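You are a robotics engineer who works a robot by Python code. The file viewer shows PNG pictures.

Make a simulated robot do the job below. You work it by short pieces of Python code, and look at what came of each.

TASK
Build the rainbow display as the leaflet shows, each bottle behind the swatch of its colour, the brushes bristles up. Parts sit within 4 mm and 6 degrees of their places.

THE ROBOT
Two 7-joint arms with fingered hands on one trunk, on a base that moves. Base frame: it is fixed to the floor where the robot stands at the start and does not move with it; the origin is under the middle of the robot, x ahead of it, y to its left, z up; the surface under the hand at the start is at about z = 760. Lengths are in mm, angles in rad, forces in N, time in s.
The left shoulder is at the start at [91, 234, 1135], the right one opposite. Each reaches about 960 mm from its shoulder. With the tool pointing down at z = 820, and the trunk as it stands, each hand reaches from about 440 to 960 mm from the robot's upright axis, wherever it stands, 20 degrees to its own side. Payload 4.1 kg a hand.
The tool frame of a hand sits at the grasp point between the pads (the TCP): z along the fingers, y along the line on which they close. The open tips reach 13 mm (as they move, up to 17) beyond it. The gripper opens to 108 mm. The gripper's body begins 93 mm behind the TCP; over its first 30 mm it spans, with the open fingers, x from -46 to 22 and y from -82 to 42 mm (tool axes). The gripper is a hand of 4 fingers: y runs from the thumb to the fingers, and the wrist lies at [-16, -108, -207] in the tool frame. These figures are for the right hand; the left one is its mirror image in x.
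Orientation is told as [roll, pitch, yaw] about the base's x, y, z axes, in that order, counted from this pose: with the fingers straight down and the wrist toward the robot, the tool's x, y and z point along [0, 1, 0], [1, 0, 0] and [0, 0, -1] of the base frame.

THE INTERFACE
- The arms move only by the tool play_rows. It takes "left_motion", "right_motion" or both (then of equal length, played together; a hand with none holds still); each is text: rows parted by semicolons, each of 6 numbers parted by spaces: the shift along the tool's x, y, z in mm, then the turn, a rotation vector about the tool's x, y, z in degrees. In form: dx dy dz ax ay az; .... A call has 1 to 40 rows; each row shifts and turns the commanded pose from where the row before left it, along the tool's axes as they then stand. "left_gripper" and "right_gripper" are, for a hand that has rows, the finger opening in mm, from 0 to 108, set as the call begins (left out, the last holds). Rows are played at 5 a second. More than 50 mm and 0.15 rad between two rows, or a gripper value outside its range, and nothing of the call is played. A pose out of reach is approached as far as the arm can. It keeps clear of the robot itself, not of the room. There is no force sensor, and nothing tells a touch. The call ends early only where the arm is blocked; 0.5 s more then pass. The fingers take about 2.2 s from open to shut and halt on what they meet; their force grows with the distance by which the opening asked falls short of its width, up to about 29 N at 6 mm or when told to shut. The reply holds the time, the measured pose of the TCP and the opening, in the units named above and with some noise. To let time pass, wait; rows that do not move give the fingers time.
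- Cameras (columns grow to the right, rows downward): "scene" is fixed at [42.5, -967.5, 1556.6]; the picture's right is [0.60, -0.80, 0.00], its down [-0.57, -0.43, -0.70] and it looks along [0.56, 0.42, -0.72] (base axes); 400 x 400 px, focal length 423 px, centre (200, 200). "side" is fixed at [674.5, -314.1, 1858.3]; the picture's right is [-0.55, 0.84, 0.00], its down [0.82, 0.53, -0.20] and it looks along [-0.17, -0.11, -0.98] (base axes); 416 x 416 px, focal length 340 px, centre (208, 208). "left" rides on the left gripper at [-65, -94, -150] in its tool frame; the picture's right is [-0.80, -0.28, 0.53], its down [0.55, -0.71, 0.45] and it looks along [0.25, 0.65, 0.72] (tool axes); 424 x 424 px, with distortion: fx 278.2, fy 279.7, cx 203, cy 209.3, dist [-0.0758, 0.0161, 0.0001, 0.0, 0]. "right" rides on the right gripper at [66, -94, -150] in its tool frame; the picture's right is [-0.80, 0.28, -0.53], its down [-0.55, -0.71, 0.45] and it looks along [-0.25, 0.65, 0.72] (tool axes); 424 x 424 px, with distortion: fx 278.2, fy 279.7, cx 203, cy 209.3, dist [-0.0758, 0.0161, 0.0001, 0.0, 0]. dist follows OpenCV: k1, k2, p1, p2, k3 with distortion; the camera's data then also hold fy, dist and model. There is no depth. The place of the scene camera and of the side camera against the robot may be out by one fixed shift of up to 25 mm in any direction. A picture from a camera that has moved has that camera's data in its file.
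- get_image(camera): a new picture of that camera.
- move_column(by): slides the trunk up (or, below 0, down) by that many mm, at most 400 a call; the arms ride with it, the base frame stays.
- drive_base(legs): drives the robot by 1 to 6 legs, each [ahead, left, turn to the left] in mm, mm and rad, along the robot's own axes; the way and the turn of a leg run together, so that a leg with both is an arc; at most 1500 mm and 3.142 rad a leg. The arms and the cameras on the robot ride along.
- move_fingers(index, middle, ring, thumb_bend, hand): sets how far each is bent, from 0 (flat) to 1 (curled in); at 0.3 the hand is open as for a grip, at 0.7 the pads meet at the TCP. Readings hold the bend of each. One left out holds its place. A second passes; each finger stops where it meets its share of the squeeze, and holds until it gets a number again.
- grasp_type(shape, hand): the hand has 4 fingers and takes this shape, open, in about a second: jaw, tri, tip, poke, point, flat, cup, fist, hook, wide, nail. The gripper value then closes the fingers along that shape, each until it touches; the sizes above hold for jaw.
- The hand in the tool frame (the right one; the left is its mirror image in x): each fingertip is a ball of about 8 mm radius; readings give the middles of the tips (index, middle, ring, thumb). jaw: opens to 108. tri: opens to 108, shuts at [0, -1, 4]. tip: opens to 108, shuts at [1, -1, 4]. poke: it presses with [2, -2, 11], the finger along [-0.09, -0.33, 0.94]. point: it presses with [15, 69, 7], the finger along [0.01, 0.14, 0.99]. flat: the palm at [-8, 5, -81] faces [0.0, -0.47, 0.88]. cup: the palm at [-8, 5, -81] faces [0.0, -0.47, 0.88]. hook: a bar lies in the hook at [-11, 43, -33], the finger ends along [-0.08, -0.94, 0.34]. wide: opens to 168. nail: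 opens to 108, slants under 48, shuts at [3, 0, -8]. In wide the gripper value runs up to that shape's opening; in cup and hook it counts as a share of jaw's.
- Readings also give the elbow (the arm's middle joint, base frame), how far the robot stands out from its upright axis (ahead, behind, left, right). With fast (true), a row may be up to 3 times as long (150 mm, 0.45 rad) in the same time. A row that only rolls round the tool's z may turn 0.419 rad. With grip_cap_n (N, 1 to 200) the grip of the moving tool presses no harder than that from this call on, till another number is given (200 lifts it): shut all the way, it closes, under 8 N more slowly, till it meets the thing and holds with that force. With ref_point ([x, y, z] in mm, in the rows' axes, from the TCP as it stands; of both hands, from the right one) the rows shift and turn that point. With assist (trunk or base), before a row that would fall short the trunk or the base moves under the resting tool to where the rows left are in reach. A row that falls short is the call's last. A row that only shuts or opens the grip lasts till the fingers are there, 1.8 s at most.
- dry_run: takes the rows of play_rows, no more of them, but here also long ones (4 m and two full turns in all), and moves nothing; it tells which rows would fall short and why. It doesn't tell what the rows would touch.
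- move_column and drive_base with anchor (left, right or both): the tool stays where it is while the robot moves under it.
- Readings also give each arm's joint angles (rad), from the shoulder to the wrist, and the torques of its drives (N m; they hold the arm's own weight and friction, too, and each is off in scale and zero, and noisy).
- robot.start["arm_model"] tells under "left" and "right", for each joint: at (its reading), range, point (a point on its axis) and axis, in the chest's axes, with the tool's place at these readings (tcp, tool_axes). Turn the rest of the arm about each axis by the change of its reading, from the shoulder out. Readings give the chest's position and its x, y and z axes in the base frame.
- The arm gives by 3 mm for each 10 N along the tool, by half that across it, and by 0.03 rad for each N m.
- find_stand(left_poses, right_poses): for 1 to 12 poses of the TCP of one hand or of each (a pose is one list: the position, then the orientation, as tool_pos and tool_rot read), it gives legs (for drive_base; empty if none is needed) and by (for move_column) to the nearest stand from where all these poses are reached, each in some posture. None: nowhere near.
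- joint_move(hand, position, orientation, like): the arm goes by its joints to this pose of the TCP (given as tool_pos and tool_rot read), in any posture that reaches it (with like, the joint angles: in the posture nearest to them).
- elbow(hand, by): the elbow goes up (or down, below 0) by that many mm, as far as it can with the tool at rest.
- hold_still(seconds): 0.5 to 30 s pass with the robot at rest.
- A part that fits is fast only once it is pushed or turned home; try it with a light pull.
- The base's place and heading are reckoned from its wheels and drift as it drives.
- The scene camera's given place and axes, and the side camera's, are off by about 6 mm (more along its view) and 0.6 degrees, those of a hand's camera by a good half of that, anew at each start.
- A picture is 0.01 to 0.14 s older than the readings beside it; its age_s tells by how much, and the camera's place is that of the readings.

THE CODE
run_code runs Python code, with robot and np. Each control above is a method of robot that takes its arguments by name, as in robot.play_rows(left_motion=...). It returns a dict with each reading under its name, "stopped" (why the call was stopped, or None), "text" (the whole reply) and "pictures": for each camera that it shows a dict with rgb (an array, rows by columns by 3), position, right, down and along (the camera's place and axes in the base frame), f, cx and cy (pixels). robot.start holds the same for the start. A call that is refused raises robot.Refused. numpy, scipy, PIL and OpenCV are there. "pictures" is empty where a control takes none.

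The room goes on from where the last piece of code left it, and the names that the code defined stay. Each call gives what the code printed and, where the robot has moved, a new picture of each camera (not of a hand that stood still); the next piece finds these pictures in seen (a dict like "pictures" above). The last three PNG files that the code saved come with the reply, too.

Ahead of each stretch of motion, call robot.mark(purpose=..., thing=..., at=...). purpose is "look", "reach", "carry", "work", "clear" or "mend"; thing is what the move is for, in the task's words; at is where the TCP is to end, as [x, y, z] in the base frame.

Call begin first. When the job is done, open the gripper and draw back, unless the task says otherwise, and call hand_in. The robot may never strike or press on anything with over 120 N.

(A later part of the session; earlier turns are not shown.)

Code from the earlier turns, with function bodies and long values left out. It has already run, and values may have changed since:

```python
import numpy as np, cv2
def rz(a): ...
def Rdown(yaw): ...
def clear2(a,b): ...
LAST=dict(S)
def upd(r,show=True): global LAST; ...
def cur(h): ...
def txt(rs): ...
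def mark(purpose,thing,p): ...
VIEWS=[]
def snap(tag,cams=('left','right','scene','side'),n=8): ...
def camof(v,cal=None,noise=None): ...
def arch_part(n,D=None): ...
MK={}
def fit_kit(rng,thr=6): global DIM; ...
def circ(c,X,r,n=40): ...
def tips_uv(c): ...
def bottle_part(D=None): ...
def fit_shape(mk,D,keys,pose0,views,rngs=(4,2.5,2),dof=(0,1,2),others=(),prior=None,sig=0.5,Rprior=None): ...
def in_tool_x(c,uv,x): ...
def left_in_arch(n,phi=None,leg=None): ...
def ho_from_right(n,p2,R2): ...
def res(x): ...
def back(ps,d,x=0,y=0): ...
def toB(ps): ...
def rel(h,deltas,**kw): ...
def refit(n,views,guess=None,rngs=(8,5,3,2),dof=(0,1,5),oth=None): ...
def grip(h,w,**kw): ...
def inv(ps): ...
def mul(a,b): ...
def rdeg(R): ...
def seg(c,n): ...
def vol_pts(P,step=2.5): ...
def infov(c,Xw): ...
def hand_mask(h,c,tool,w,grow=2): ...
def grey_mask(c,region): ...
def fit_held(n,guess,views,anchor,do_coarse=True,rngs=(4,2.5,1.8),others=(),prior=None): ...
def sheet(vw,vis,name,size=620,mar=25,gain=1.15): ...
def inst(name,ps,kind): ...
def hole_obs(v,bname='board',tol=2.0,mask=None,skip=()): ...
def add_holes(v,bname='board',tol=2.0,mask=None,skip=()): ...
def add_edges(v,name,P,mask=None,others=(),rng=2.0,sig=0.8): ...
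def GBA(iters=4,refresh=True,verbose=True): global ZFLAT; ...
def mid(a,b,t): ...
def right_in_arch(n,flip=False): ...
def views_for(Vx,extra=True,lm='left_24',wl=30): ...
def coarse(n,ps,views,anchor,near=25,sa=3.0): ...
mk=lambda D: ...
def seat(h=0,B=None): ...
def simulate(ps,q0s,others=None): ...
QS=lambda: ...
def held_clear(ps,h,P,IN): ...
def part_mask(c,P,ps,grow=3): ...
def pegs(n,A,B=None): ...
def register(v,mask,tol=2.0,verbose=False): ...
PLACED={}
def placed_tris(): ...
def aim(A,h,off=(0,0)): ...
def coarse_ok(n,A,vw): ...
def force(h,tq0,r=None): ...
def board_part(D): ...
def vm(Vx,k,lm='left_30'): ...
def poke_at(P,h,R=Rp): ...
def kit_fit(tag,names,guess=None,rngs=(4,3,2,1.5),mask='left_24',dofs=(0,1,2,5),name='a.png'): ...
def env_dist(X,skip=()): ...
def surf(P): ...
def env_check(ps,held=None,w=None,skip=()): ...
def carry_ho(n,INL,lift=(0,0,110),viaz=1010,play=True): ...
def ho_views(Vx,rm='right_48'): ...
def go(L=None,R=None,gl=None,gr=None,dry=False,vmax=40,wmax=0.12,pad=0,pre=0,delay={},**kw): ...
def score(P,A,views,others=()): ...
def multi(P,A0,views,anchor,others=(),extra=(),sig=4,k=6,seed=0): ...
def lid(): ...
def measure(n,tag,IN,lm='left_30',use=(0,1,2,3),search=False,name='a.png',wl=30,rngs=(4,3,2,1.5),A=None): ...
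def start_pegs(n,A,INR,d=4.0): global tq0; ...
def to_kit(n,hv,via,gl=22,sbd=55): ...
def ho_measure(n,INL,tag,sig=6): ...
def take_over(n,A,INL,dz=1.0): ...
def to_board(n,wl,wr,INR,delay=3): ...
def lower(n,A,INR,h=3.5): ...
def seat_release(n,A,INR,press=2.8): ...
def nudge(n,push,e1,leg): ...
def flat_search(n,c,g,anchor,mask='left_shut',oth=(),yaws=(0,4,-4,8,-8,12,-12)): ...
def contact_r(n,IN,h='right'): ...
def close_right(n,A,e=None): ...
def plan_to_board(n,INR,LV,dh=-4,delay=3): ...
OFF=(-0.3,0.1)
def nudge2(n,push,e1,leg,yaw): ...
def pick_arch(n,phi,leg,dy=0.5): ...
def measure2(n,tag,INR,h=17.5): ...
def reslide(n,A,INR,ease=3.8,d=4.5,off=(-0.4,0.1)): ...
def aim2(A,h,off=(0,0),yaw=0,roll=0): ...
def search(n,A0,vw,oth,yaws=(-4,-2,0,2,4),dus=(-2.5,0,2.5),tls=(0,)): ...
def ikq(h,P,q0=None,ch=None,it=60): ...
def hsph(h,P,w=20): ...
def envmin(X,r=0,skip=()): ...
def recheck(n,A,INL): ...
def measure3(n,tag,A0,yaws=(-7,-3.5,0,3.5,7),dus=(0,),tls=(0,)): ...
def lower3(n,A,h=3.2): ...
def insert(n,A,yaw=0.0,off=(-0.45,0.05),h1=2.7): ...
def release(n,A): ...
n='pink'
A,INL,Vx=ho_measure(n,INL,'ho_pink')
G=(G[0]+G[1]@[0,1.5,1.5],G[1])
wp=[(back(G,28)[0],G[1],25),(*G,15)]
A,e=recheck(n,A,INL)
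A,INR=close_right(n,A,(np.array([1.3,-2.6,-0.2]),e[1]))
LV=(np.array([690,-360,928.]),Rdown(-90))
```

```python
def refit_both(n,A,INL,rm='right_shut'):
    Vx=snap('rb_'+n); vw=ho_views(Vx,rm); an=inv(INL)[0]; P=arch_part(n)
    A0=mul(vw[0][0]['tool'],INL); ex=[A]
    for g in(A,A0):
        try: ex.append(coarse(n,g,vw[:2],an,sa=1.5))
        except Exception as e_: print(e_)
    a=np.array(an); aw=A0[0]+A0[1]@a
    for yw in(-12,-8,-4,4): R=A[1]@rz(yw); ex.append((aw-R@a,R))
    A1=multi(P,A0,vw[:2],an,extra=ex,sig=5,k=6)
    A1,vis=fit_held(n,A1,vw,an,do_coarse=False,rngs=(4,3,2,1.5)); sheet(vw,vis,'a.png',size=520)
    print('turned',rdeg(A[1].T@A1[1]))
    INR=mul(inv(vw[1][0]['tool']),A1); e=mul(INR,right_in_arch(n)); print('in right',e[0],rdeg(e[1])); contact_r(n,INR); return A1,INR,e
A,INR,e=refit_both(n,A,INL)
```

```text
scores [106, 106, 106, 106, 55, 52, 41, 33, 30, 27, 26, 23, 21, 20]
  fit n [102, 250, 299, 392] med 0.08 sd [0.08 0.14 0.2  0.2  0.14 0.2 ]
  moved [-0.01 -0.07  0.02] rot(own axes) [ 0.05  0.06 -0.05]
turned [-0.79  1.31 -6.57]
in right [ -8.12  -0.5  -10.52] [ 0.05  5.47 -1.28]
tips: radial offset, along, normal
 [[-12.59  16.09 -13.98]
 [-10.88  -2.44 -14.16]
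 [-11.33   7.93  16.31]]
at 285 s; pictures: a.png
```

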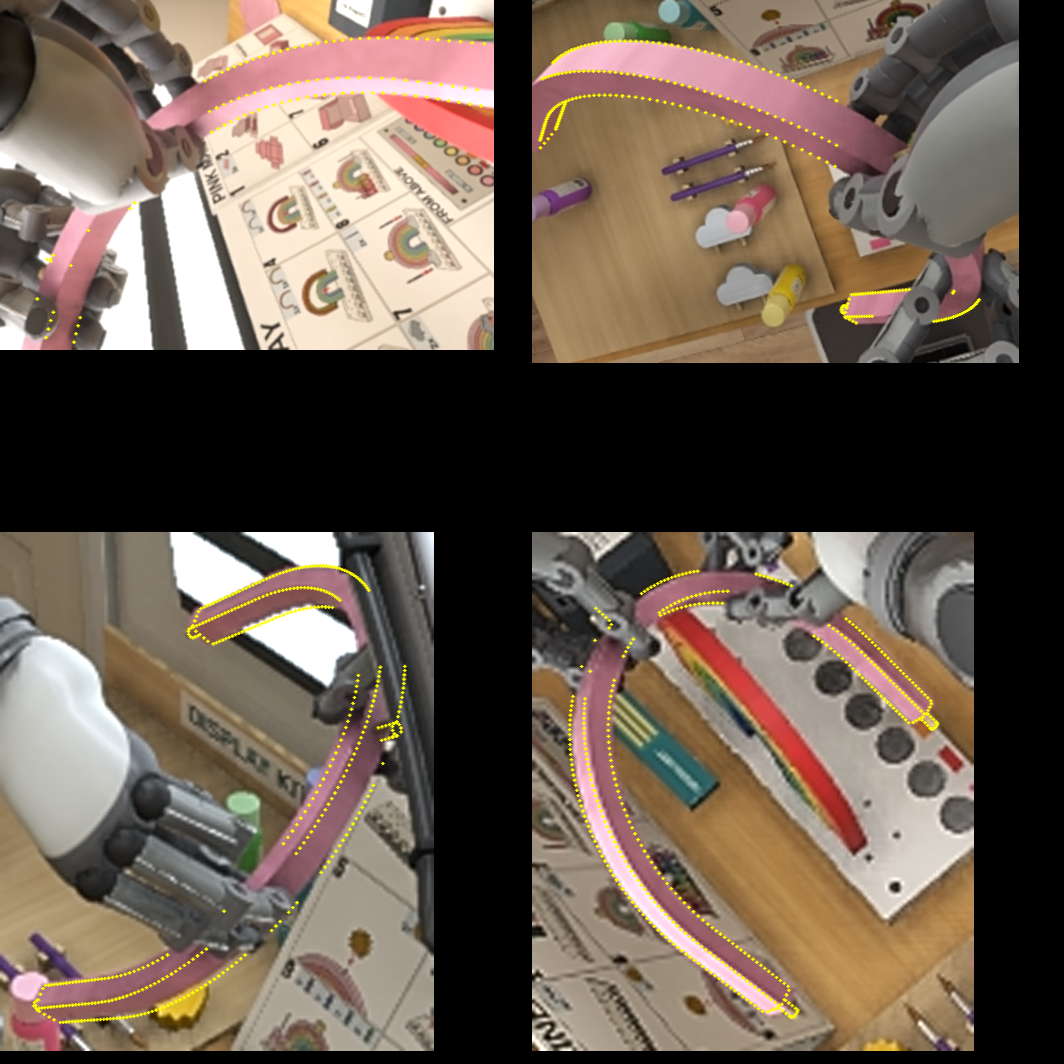

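```python
mark('mend',n+' arch',cur('right')[0]+cur('right')[1]@[-4,0,-6])
r=upd(robot.play_rows(left_motion=txt([np.zeros(6)]*4),right_motion=txt([np.zeros(6),np.zeros(6),np.r_[-2,0,-3,0,1.5,0],np.r_[-2,0,-3,0,1.5,0]]),right_gripper=28,grip_cap_n=17)); print(r['right_width'],r['left_width'],r['left_fingertips'])
INL=mul(inv(camof(snap('x',('left',))['left'])['tool']),A)
A,_,e=refit_both(n,A,INL,'right_48')
```

```text
29.3 8.6 [[-10.3, 8.9, 4.3], [9.1, 9.9, 3.5], [26.5, -5.0, -71.0], [-0.4, -14.3, 3.2]]
  scores [110, 110, 95, 89, 89, 61, 61, 37, 36, 36, 34, 32, 31, 26]
  fit n [101, 275, 251, 387] med 0.09 sd [0.08 0.13 0.21 0.16 0.09 0.11]
  moved [-0.1   0.19 -0.35] rot(own axes) [-0.01  0.12 -0.06]
turned [-2.35  1.67 -0.52]
in right [-2.57  4.05 -4.43] [1.73 3.18 0.99]
tips: radial offset, along, normal
 [[ -5.67  12.74 -16.51]
 [ -3.76  -6.23 -18.29]
 [ -5.37   1.59  25.54]]
at 288 s; pictures: scene, right, side, a.png
```

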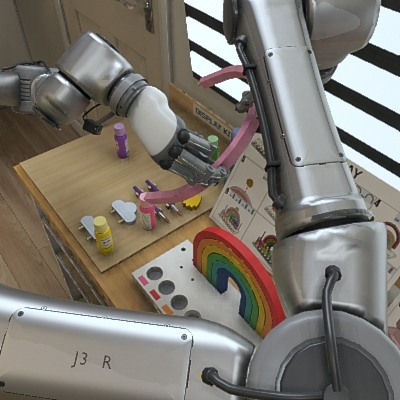

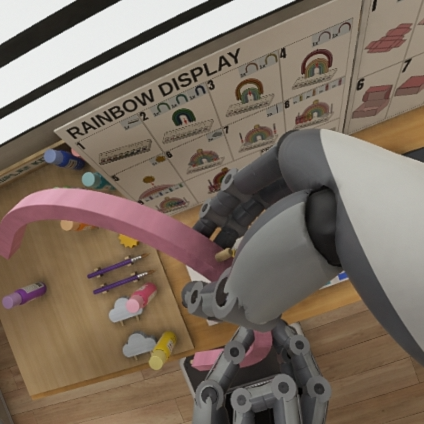

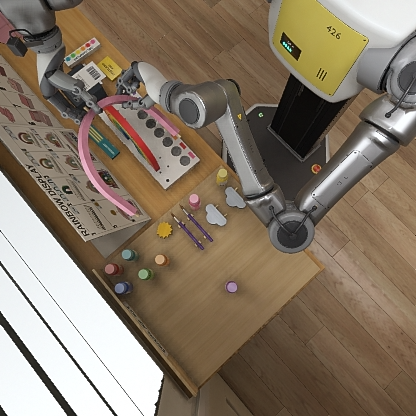

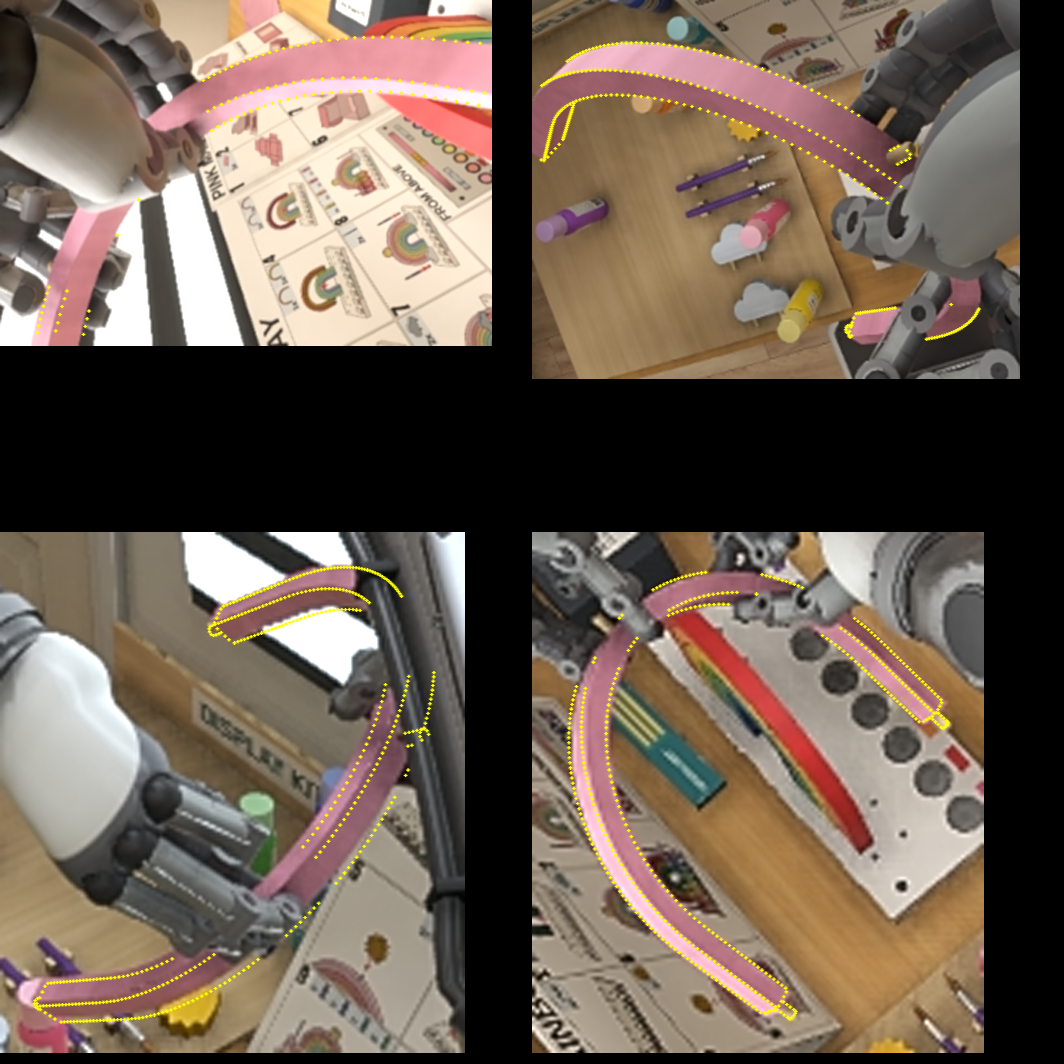

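```python
r=upd(robot.play_rows(right_motion=txt([np.r_[-2.0,1.5,-4.4,0.5,2,0.3]]+[np.zeros(6)]*4),right_gripper=0,grip_cap_n=15)); print(r['right_width'],r['right_fingertips'])
A,INR,e=refit_both(n,A,INL)
wl,wr=plan_to_board(n,INR,LV,dh=-10,delay=4)
```

```text
15.4 [[8.7, 13.3, 3.9], [-9.1, 13.4, 4.5], [-27.2, -6.8, -65.0], [-0.7, -15.8, 1.8]]
  scores [95, 93, 89, 89, 89, 86, 48, 46, 42, 34, 31, 29, 29, 23]
  fit n [110, 197, 333, 407] med 0.08 sd [0.09 0.13 0.2  0.25 0.15 0.24]
  moved [ 0.72 -0.02  0.87] rot(own axes) [-0.11 -0.09  0.52]
turned [ 1.27 -1.21  0.22]
in right [ 0.81 -0.5  -1.41] [ 0.12  0.83 -0.56]
tips: radial offset, along, normal
 [[ -2.14   8.17 -13.89]
 [ -2.38  -9.63 -13.81]
 [ -0.22  -0.91  15.31]]
21 rows; every row is in reach
arm-arm clearance [55, 55, 55, 56, 61, 70, 79, 76, 77, 95, 121, 154, 188, 215, 233, 238, 242, 246, 246, 242, 241]
 env left hand (66, 'b_pink', 20) held (1000000000.0,)
 env right hand (167, 'p_red', 0) held (42, 'p_red', 15)
held: clearance, lowest z [(6, 1000), (6, 1000), (6, 1000), (5, 1000), (5, 1000), (12, 1000), (22, 1000), (30, 998), (40, 995), (71, 991), (107, 989), (93, 990), (67, 990), (42, 989), (35, 987), (41, 986), (53, 987), (69, 991), (80, 984), (82, 968), (83, 962)]
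at 289 s; pictures: scene, right, side, a.png
```

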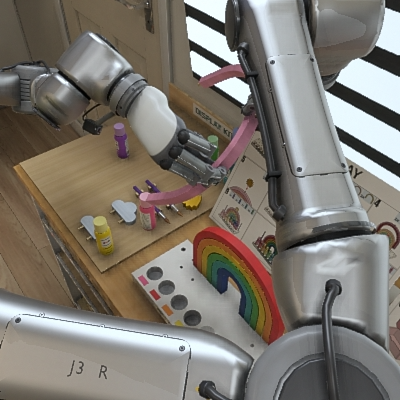

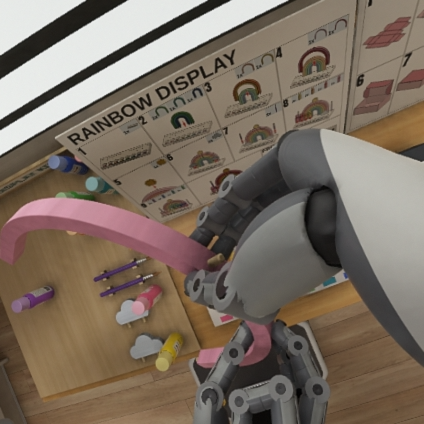

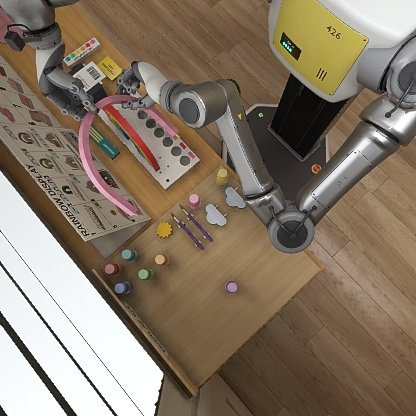

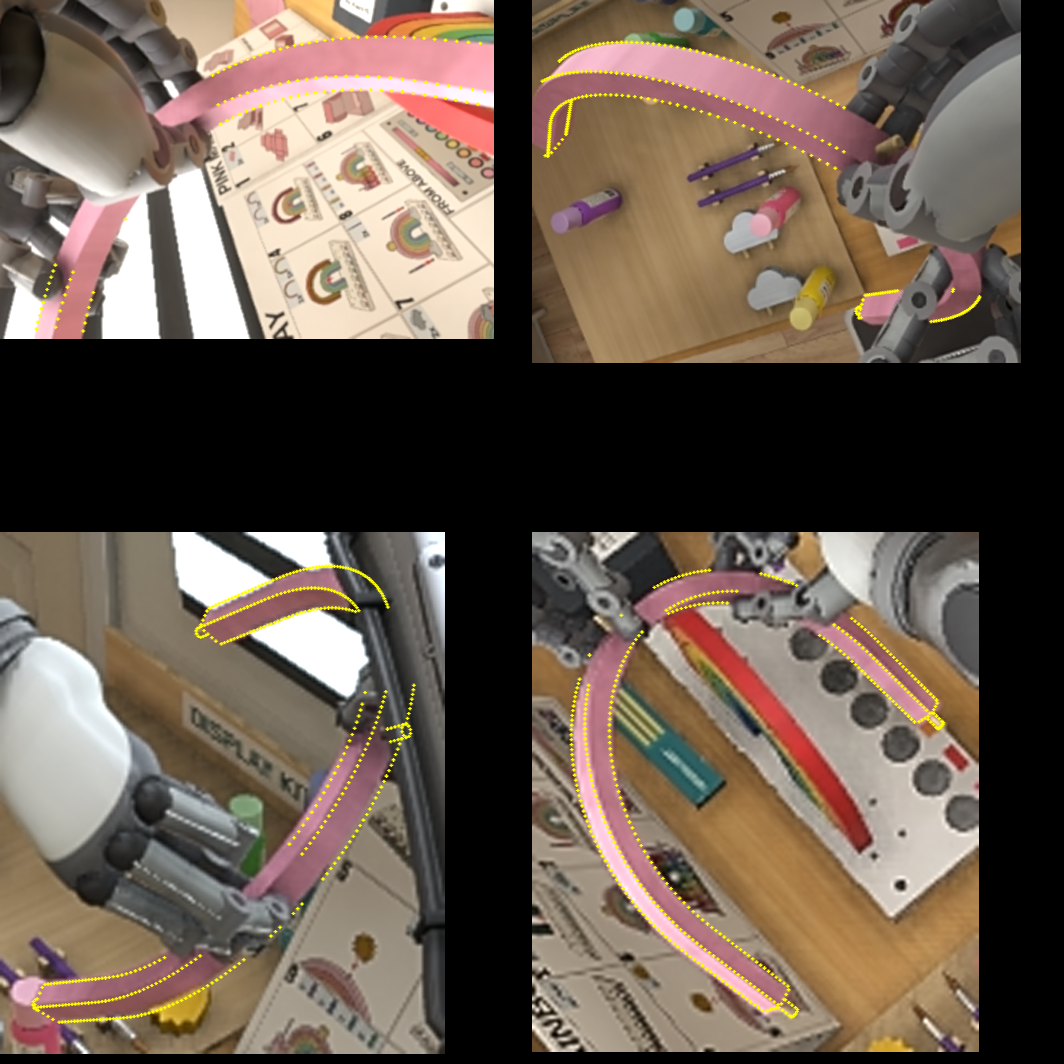

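```python
mark('carry',n+' arch',wr[-1][0])
r=go(L=wl,R=wr,gl=30,pre=3,delay={'right':4},pad=2)
A,INR,Vx=measure3(n,'pre_'+n,mul(cur('right'),INR),yaws=(-5,-2.5,0,2.5,5),tls=(-3,0,3))
```

```text
left at [ 693.03 -359.94  927.28] err [ 3.03  0.06 -0.72] rot err [-0.12  0.01  0.11] w 29.9 q [ 57.  34. -50. 102.  81. -71. -23.] t 295.9
right at [ 633.92 -615.71 1171.  ] err [ 0.47  1.97 -0.17] rot err [ 0.28  0.16 -0.13] w 14.0 q [ 67.  78. -41. 139.  73. -93.  75.] t 295.9
  scores [127, 124, 124, 90, 73, 63, 62, 62, 59, 48, 44, 38, 38, 37, 33]
  reg left 6 [-0.54  0.72 -0.06] [-0.02  0.01 -0.04] res 0.08
  reg right 4 [-0.16 -0.55  3.01] [-0.06  0.02 -0.03] res 0.12
  fit n [54, 362, 182, 308] med 0.07 sd [0.08 0.11 0.17 0.18 0.08 0.06]
  moved [0.27 2.02 1.9 ] rot(own axes) [-0.06  0.27  1.  ]
in right [-0.29  0.45  1.64] [-0.35  0.17 -1.41]
pegs L [  0.7   -1.36 173.28] R [  3.86  -1.33 175.34] tilt [-0.45 -0.28  0.69]
tips: radial offset, along, normal
 [[  1.34  10.38 -12.29]
 [  0.68  -8.71 -11.71]
 [  2.34   0.58  16.05]]
[[9.9, 12.5, 3.6], [-9.2, 12.4, 4.2], [-27.2, -4.7, -70.8], [-0.6, -15.6, 2.4]]
at 296 s; pictures: scene, right, left, side, a.png
```

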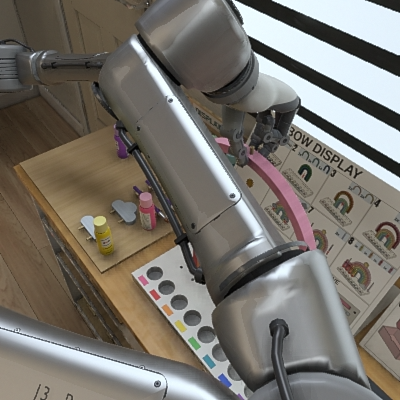

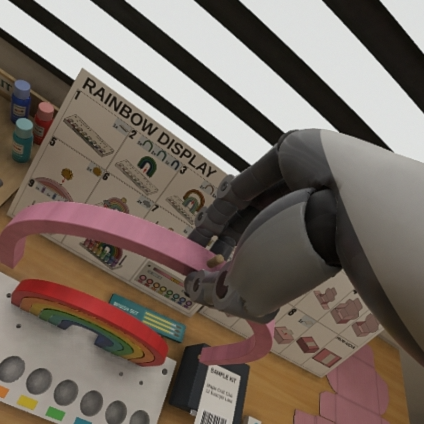

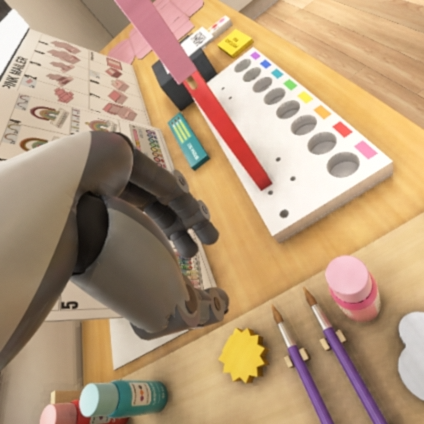

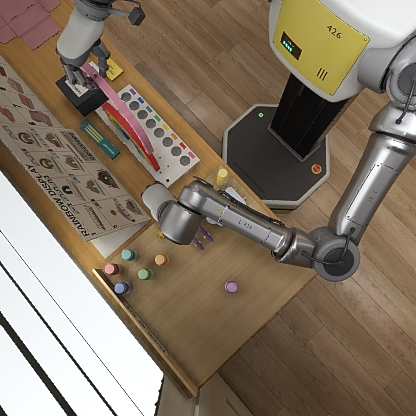

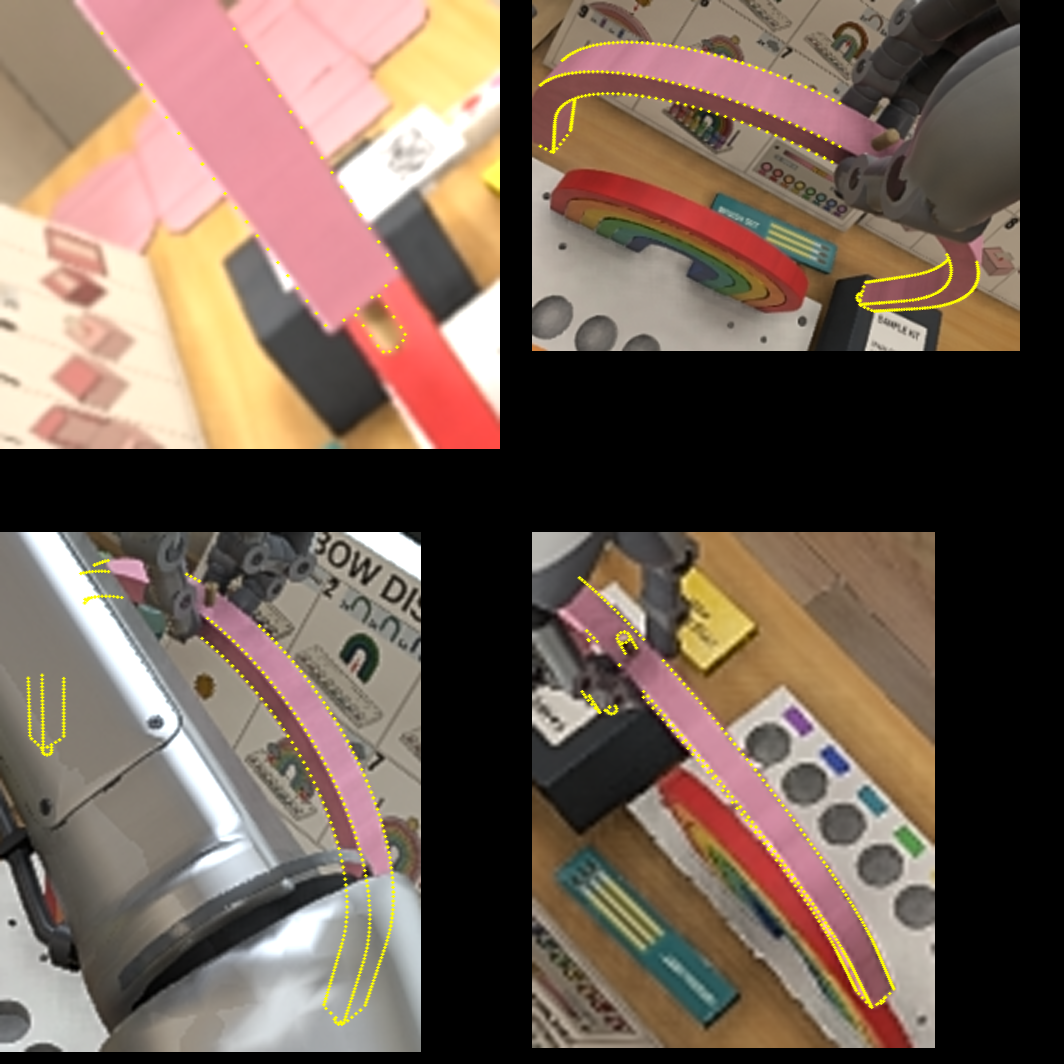

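```python
T3=aim(A,13.8+4,(0,0)); _=go(R=[T3],dry=True)
A,INR,Vx=lower3(n,A,h=4.2)
```

```text
6 rows; every row is in reach
pegs L [  0.7   -1.36 173.28] R [  3.86  -1.33 175.34] tilt [-0.45 -0.28  0.69]
right at [ 632.38 -617.53 1002.21] err [ 0.   -1.83  1.29] rot err [-0.32 -0.18  0.18] w 13.6 q [ 47.  74. -53. 141.  43. -83.  80.] t 299.0
  scores [184, 183, 183, 181, 103, 103, 73, 53, 53, 37]
  reg left 5 [-0.35  0.56  0.02] [-0.03  0.01 -0.11] res 0.04
  reg right 3 [ 0.02 -1.01  1.78] [-0.03  0.   -0.02] res 0.05
  fit n [339, 316, 302, 287] med 0.09 sd [0.07 0.09 0.15 0.41 0.08 0.05]
  moved [-0.39  0.25  2.31] rot(own axes) [ 0.09 -0.08  0.48]
in right [-0.42  0.74  1.63] [ 0.41  0.57 -0.56]
pegs L [-0.29 -1.92  4.53] R [-3.39 -1.9   4.04] tilt [ 0.11  0.55 -0.67]
tips: radial offset, along, normal
 [[  1.45  10.69 -11.88]
 [  1.01  -8.73 -13.69]
 [  2.12   0.48  16.33]]
[[9.9, 12.5, 3.6], [-9.5, 14.5, 4.1], [-27.2, -4.7, -70.8], [-0.6, -15.6, 2.4]]
at 299 s; pictures: scene, right, side, a.png
```

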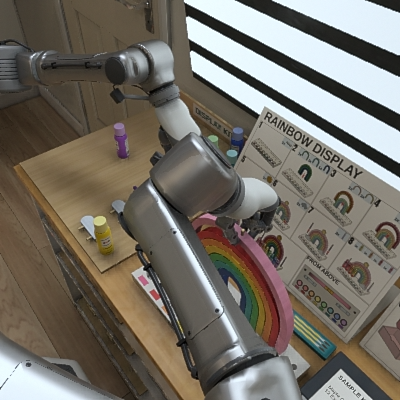

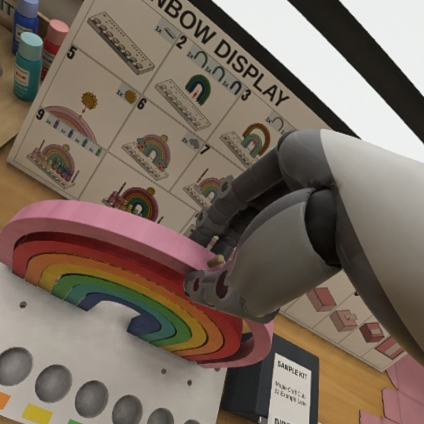

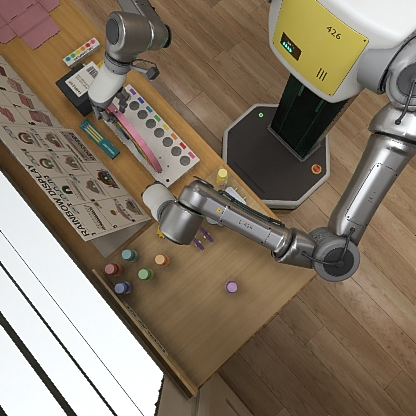

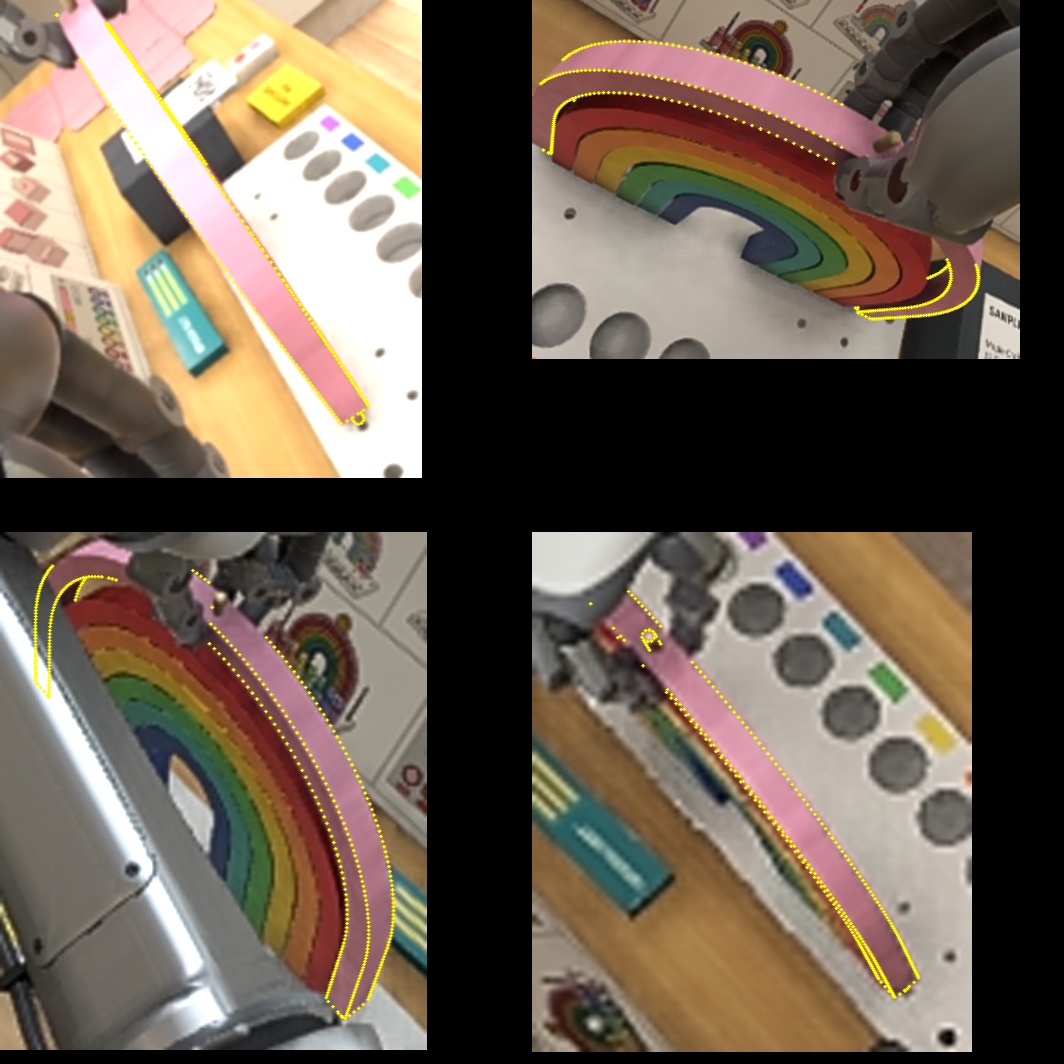

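```python
tq0=LAST['right_joint torques']
T3=aim2(A,13.8+3.8,(-0.3,0.1))
r=go(R=[(*T3,2)],wmax=0.012,pad=1); print(force('right',tq0))
A,INR,Vx=measure3(n,'al_'+n,seat(13.8+3.8),yaws=(-1.5,0,1.5),dus=(-1.5,1.5))
```

```text
right at [ 631.6  -616.61 1001.89] err [-0.31 -1.5   0.17] rot err [ 0.29 -0.07 -0.15] w 13.6 q [ 47.  73. -53. 142.  42. -83.  80.] t 300.3
[ 0.92 -0.28 -0.69]
  scores [128, 127, 127, 127, 127, 103]
  reg left 5 [-0.23  0.54  0.05] [-0.03  0.01 -0.14] res 0.05
  reg right 3 [0.95 0.22 1.68] [ 0.   -0.02 -0.  ] res 0.05
  fit n [171, 315, 296, 287] med 0.07 sd [0.08 0.1  0.16 0.47 0.09 0.06]
  moved [0.36 3.66 2.61] rot(own axes) [0.23 0.   1.31]
in right [0.22 0.56 1.58] [ 0.52 -0.24 -0.56]
pegs L [ 0.35 -1.31  2.82] R [-0.23 -1.3   5.05] tilt [-0.49  0.03 -0.13]
tips: radial offset, along, normal
 [[  1.51  10.07 -12.05]
 [  0.55  -8.83 -12.88]
 [  2.03  -0.15  16.16]]
[[9.9, 12.5, 3.6], [-9.0, 13.5, 4.4], [-27.2, -4.7, -70.8], [-0.6, -15.6, 2.4]]
at 300 s; pictures: scene, side, a.png
```

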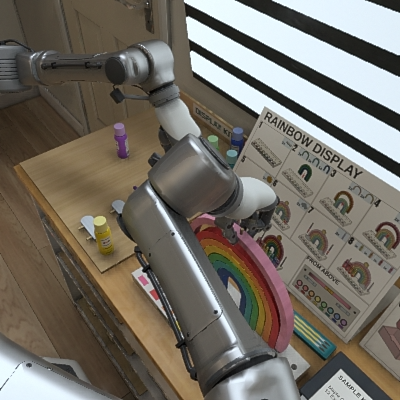

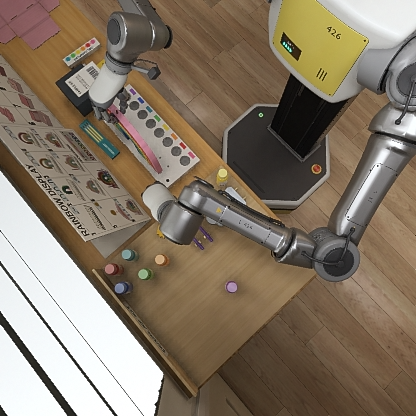

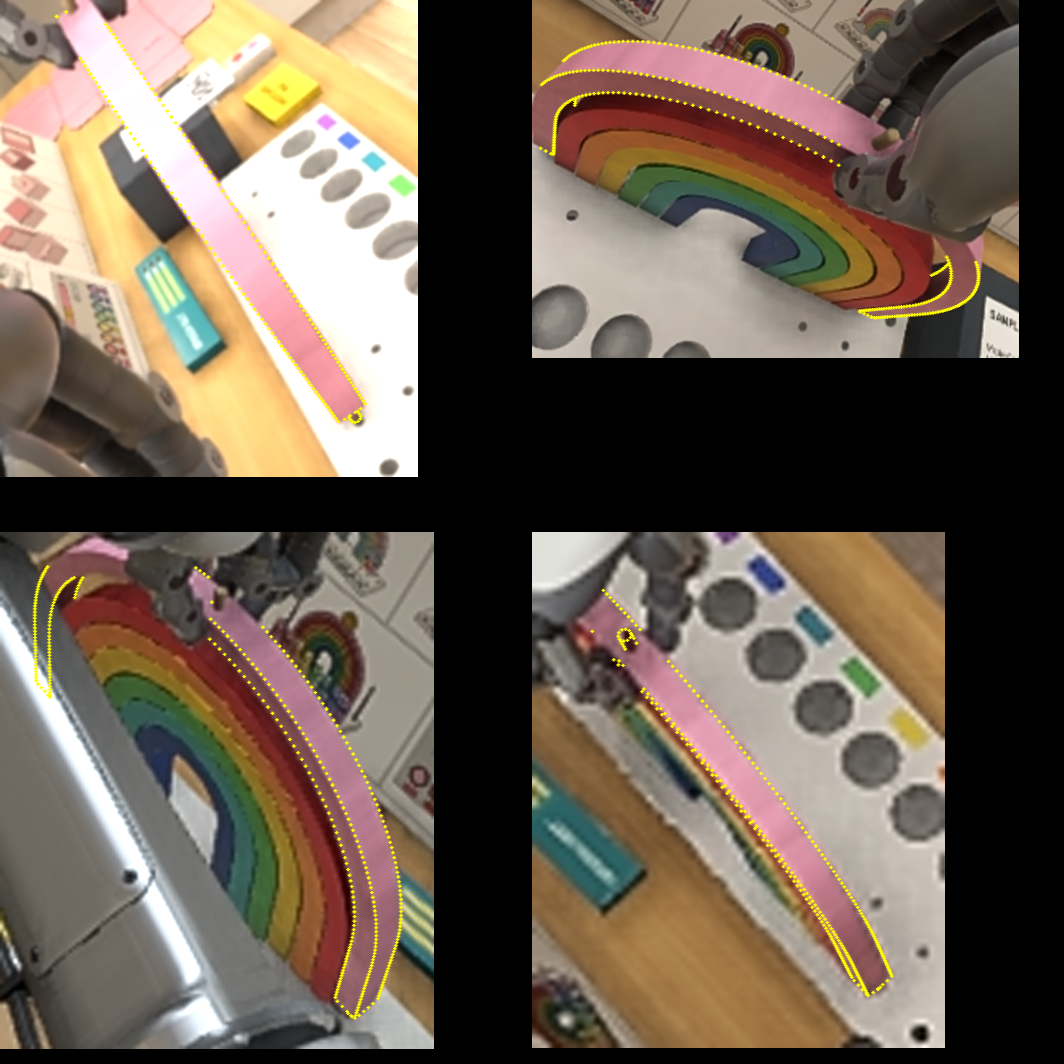

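```python
A,INR,Vx=insert(n,A,h1=3.5,off=(-0.4,0.1))
if max(o[2] for o in pegs(n,A))<-1.2:
    T=aim(A,1.6-2.8,OFF); r=go(R=[(*T,4)],wmax=0.02,pad=1); print(force('right',tq0))
    A,IN2,Vx=measure(n,'seat_'+n,INR,A=seat(1.5))
```

```text
right at [ 632.   -615.54  994.45] err [ 0.98  1.44 -0.51] rot err [-0.18  0.45 -0.07] w 13.6 q [ 46.  73. -53. 141.  42. -82.  80.] t 302.2
[ 1.5  -0.73 -0.41]
  scores [182, 182, 182, 182, 182, 172]
  reg left 5 [-0.35  0.57 -0.  ] [-0.02  0.01 -0.1 ] res 0.02
  reg right 3 [-0.6  -0.36  1.91] [-0.02  0.02 -0.07] res 0.05
  fit n [169, 310, 288, 282] med 0.07 sd [0.08 0.09 0.16 0.43 0.09 0.06]
  moved [-0.76  0.43  1.96] rot(own axes) [-0.09 -0.02  0.31]
in right [-0.16  0.34  1.36] [-0.08 -0.22 -0.69]
pegs L [-0.77 -0.08 -3.49] R [-0.85 -0.07 -2.66] tilt [-0.18 -0.11 -0.02]
tips: radial offset, along, normal
 [[  1.19  10.42 -12.28]
 [  0.18  -8.49 -13.05]
 [  1.98   0.25  15.94]]
[[9.9, 12.5, 3.6], [-9.0, 13.5, 4.4], [-27.2, -4.7, -70.8], [-0.6, -15.6, 2.4]]
pegs L [-0.77 -0.08 -3.49] R [-0.85 -0.07 -2.66] tilt [-0.18 -0.11 -0.02]
right at [ 632.48 -615.53  984.68] err [-0.44  0.49  2.15] rot err [-0.2  -0.23 -0.09] w 14.0 q [ 45.  73. -54. 141.  40. -82.  80.] t 303.9
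[ 2.33 -0.16  4.8 ]
  reg left 5 [ 0.28  1.42 -0.29] [-0.   -0.01 -0.03] res 0.02
  reg right 3 [ 0.31 -0.43  2.26] [-0.02 -0.01 -0.02] res 0.04
  fit n [189, 301, 283, 284] med 0.06 sd [0.08 0.1  0.15 0.39 0.09 0.06]
  moved [0.05 0.48 0.43] rot(own axes) [-0.03  0.23  0.34]
in right [-0.17  0.22  0.73] [ 0.41 -0.36 -0.7 ]
pegs L [ -0.72  -0.76 -12.66] R [ -0.85  -0.76 -11.08] tilt [-0.34  0.23 -0.03]
at 304 s; pictures: scene, right, side, a.png
```

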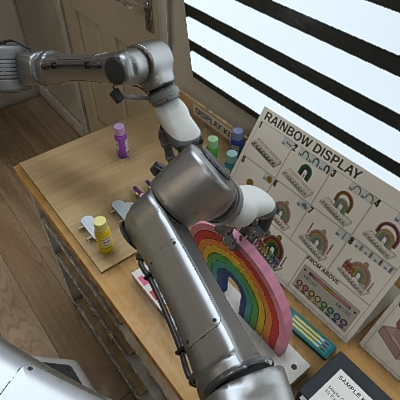

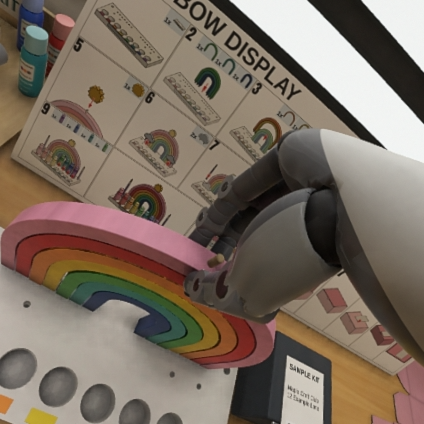

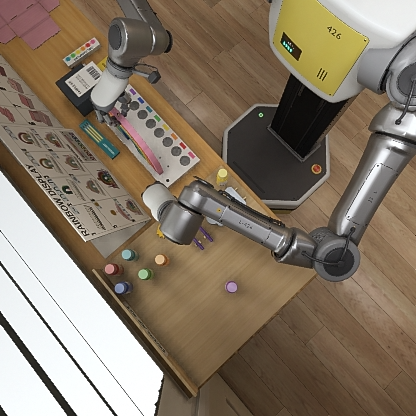

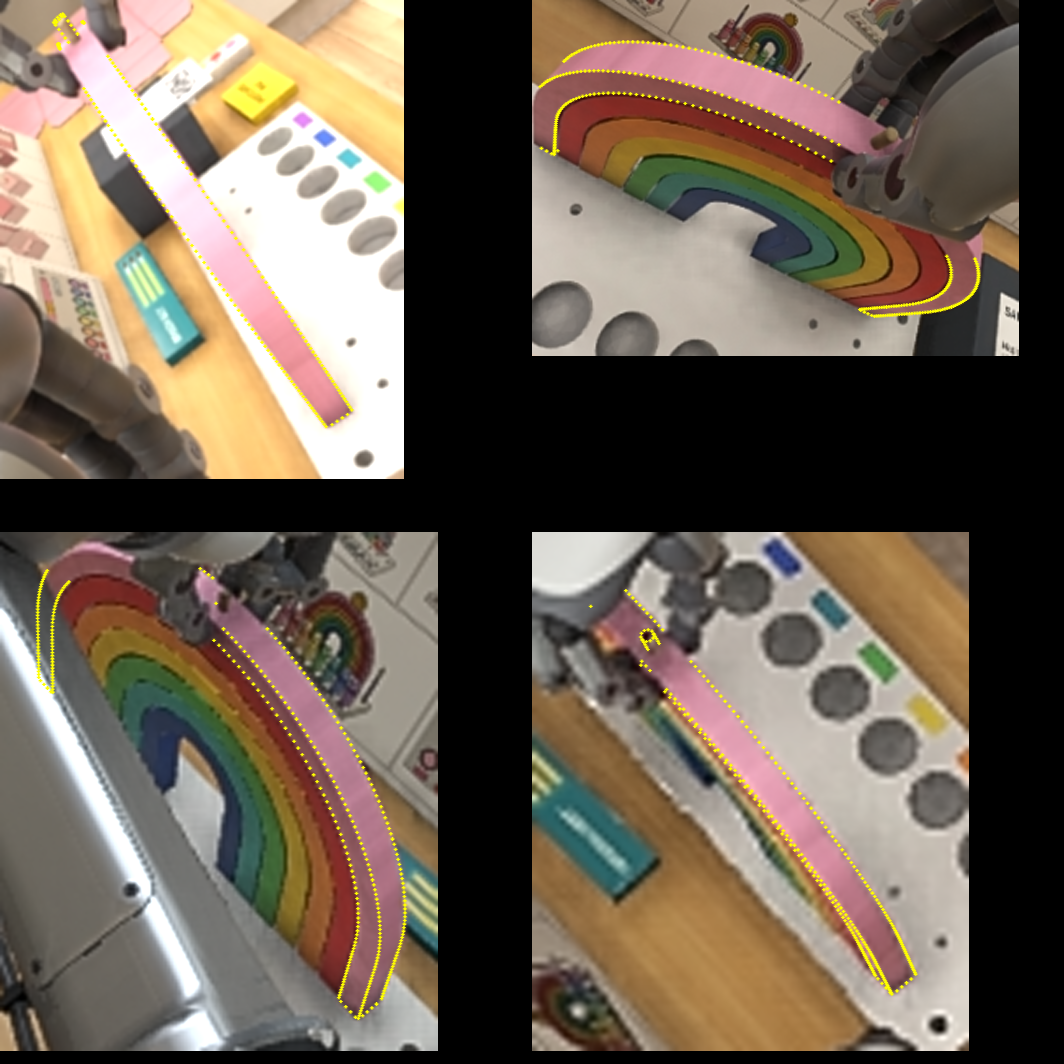

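```python
p,Rm=cur('right'); mark('clear',n+' arch',p+[0,0,40])
r=rel('right',[(0,0,-0.9),(0,0,0)]); print(force('right',tq0))
r=rel('right',[(0,0,1.2),(0,0,0),(0,0,0),(0,0,2),(0,0,10),(0,0,16),(0,0,10),(0,0,0)],right_gripper=48)
MK['right_shut']=MK['right_48']
try: A,_,Vx=measure(n,'done_'+n,None,A=A)
finally: MK['right_shut']=MK['right_shut0']
PLACED[n]=(arch_part(n),A)
print([(i,v['cam'] if 'cam' in v else None,v['tag']) for i,v in enumerate(VIEWS)][-12:],len(VIEWS))
```

```text
right at [ 633.15 -615.52  984.37] w 14.4 tips [[9.9, 12.5, 3.6], [-9.0, 13.5, 4.4], [-27.2, -4.7, -70.8], [-0.5, -16.0, 2.5]] tq [13.63, 8.03, 7.32, -0.09, -1.08, 0.13, -0.19] t 304.8
[ 0.65 -0.64  7.75]
right at [ 632.57 -617.05 1019.92] w 47.2 tips [[10.6, 31.0, 3.7], [-8.6, 30.8, 3.4], [-27.0, -7.6, -59.8], [-2.8, -31.8, 2.9]] tq [17.16, 8.13, 10.1, -0.03, -2.11, 0.24, -0.06] t 306.7
  reg left 5 [ 0.21  1.55 -0.24] [ 0.   -0.01 -0.01] res 0.05
  reg right 3 [ 0.71 -0.24  2.08] [-0.02 -0.02 -0.01] res 0.04
  fit n [226, 334, 362, 306] med 0.07 sd [0.08 0.11 0.14 0.13 0.07 0.06]
  moved [-0.74 -1.09 -0.23] rot(own axes) [-0.03 -0.23 -0.41]
in right [-0.05 -1.12 36.  ] [ 0.17  0.03 -0.69]
pegs L [ -0.57  -0.36 -11.94] R [ -0.84  -0.36 -12.26] tilt [ 0.07  0.   -0.06]
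[(503, 'left', 'ins_pink'), (504, 'right', 'ins_pink'), (505, 'scene', 'ins_pink'), (506, 'side', 'ins_pink'), (507, 'left', 'seat_pink'), (508, 'right', 'seat_pink'), (509, 'scene', 'seat_pink'), (510, 'side', 'seat_pink'), (511, 'left', 'done_pink'), (512, 'right', 'done_pink'), (513, 'scene', 'done_pink'), (514, 'side', 'done_pink')] 515
at 307 s; pictures: scene, right, side, a.png
```

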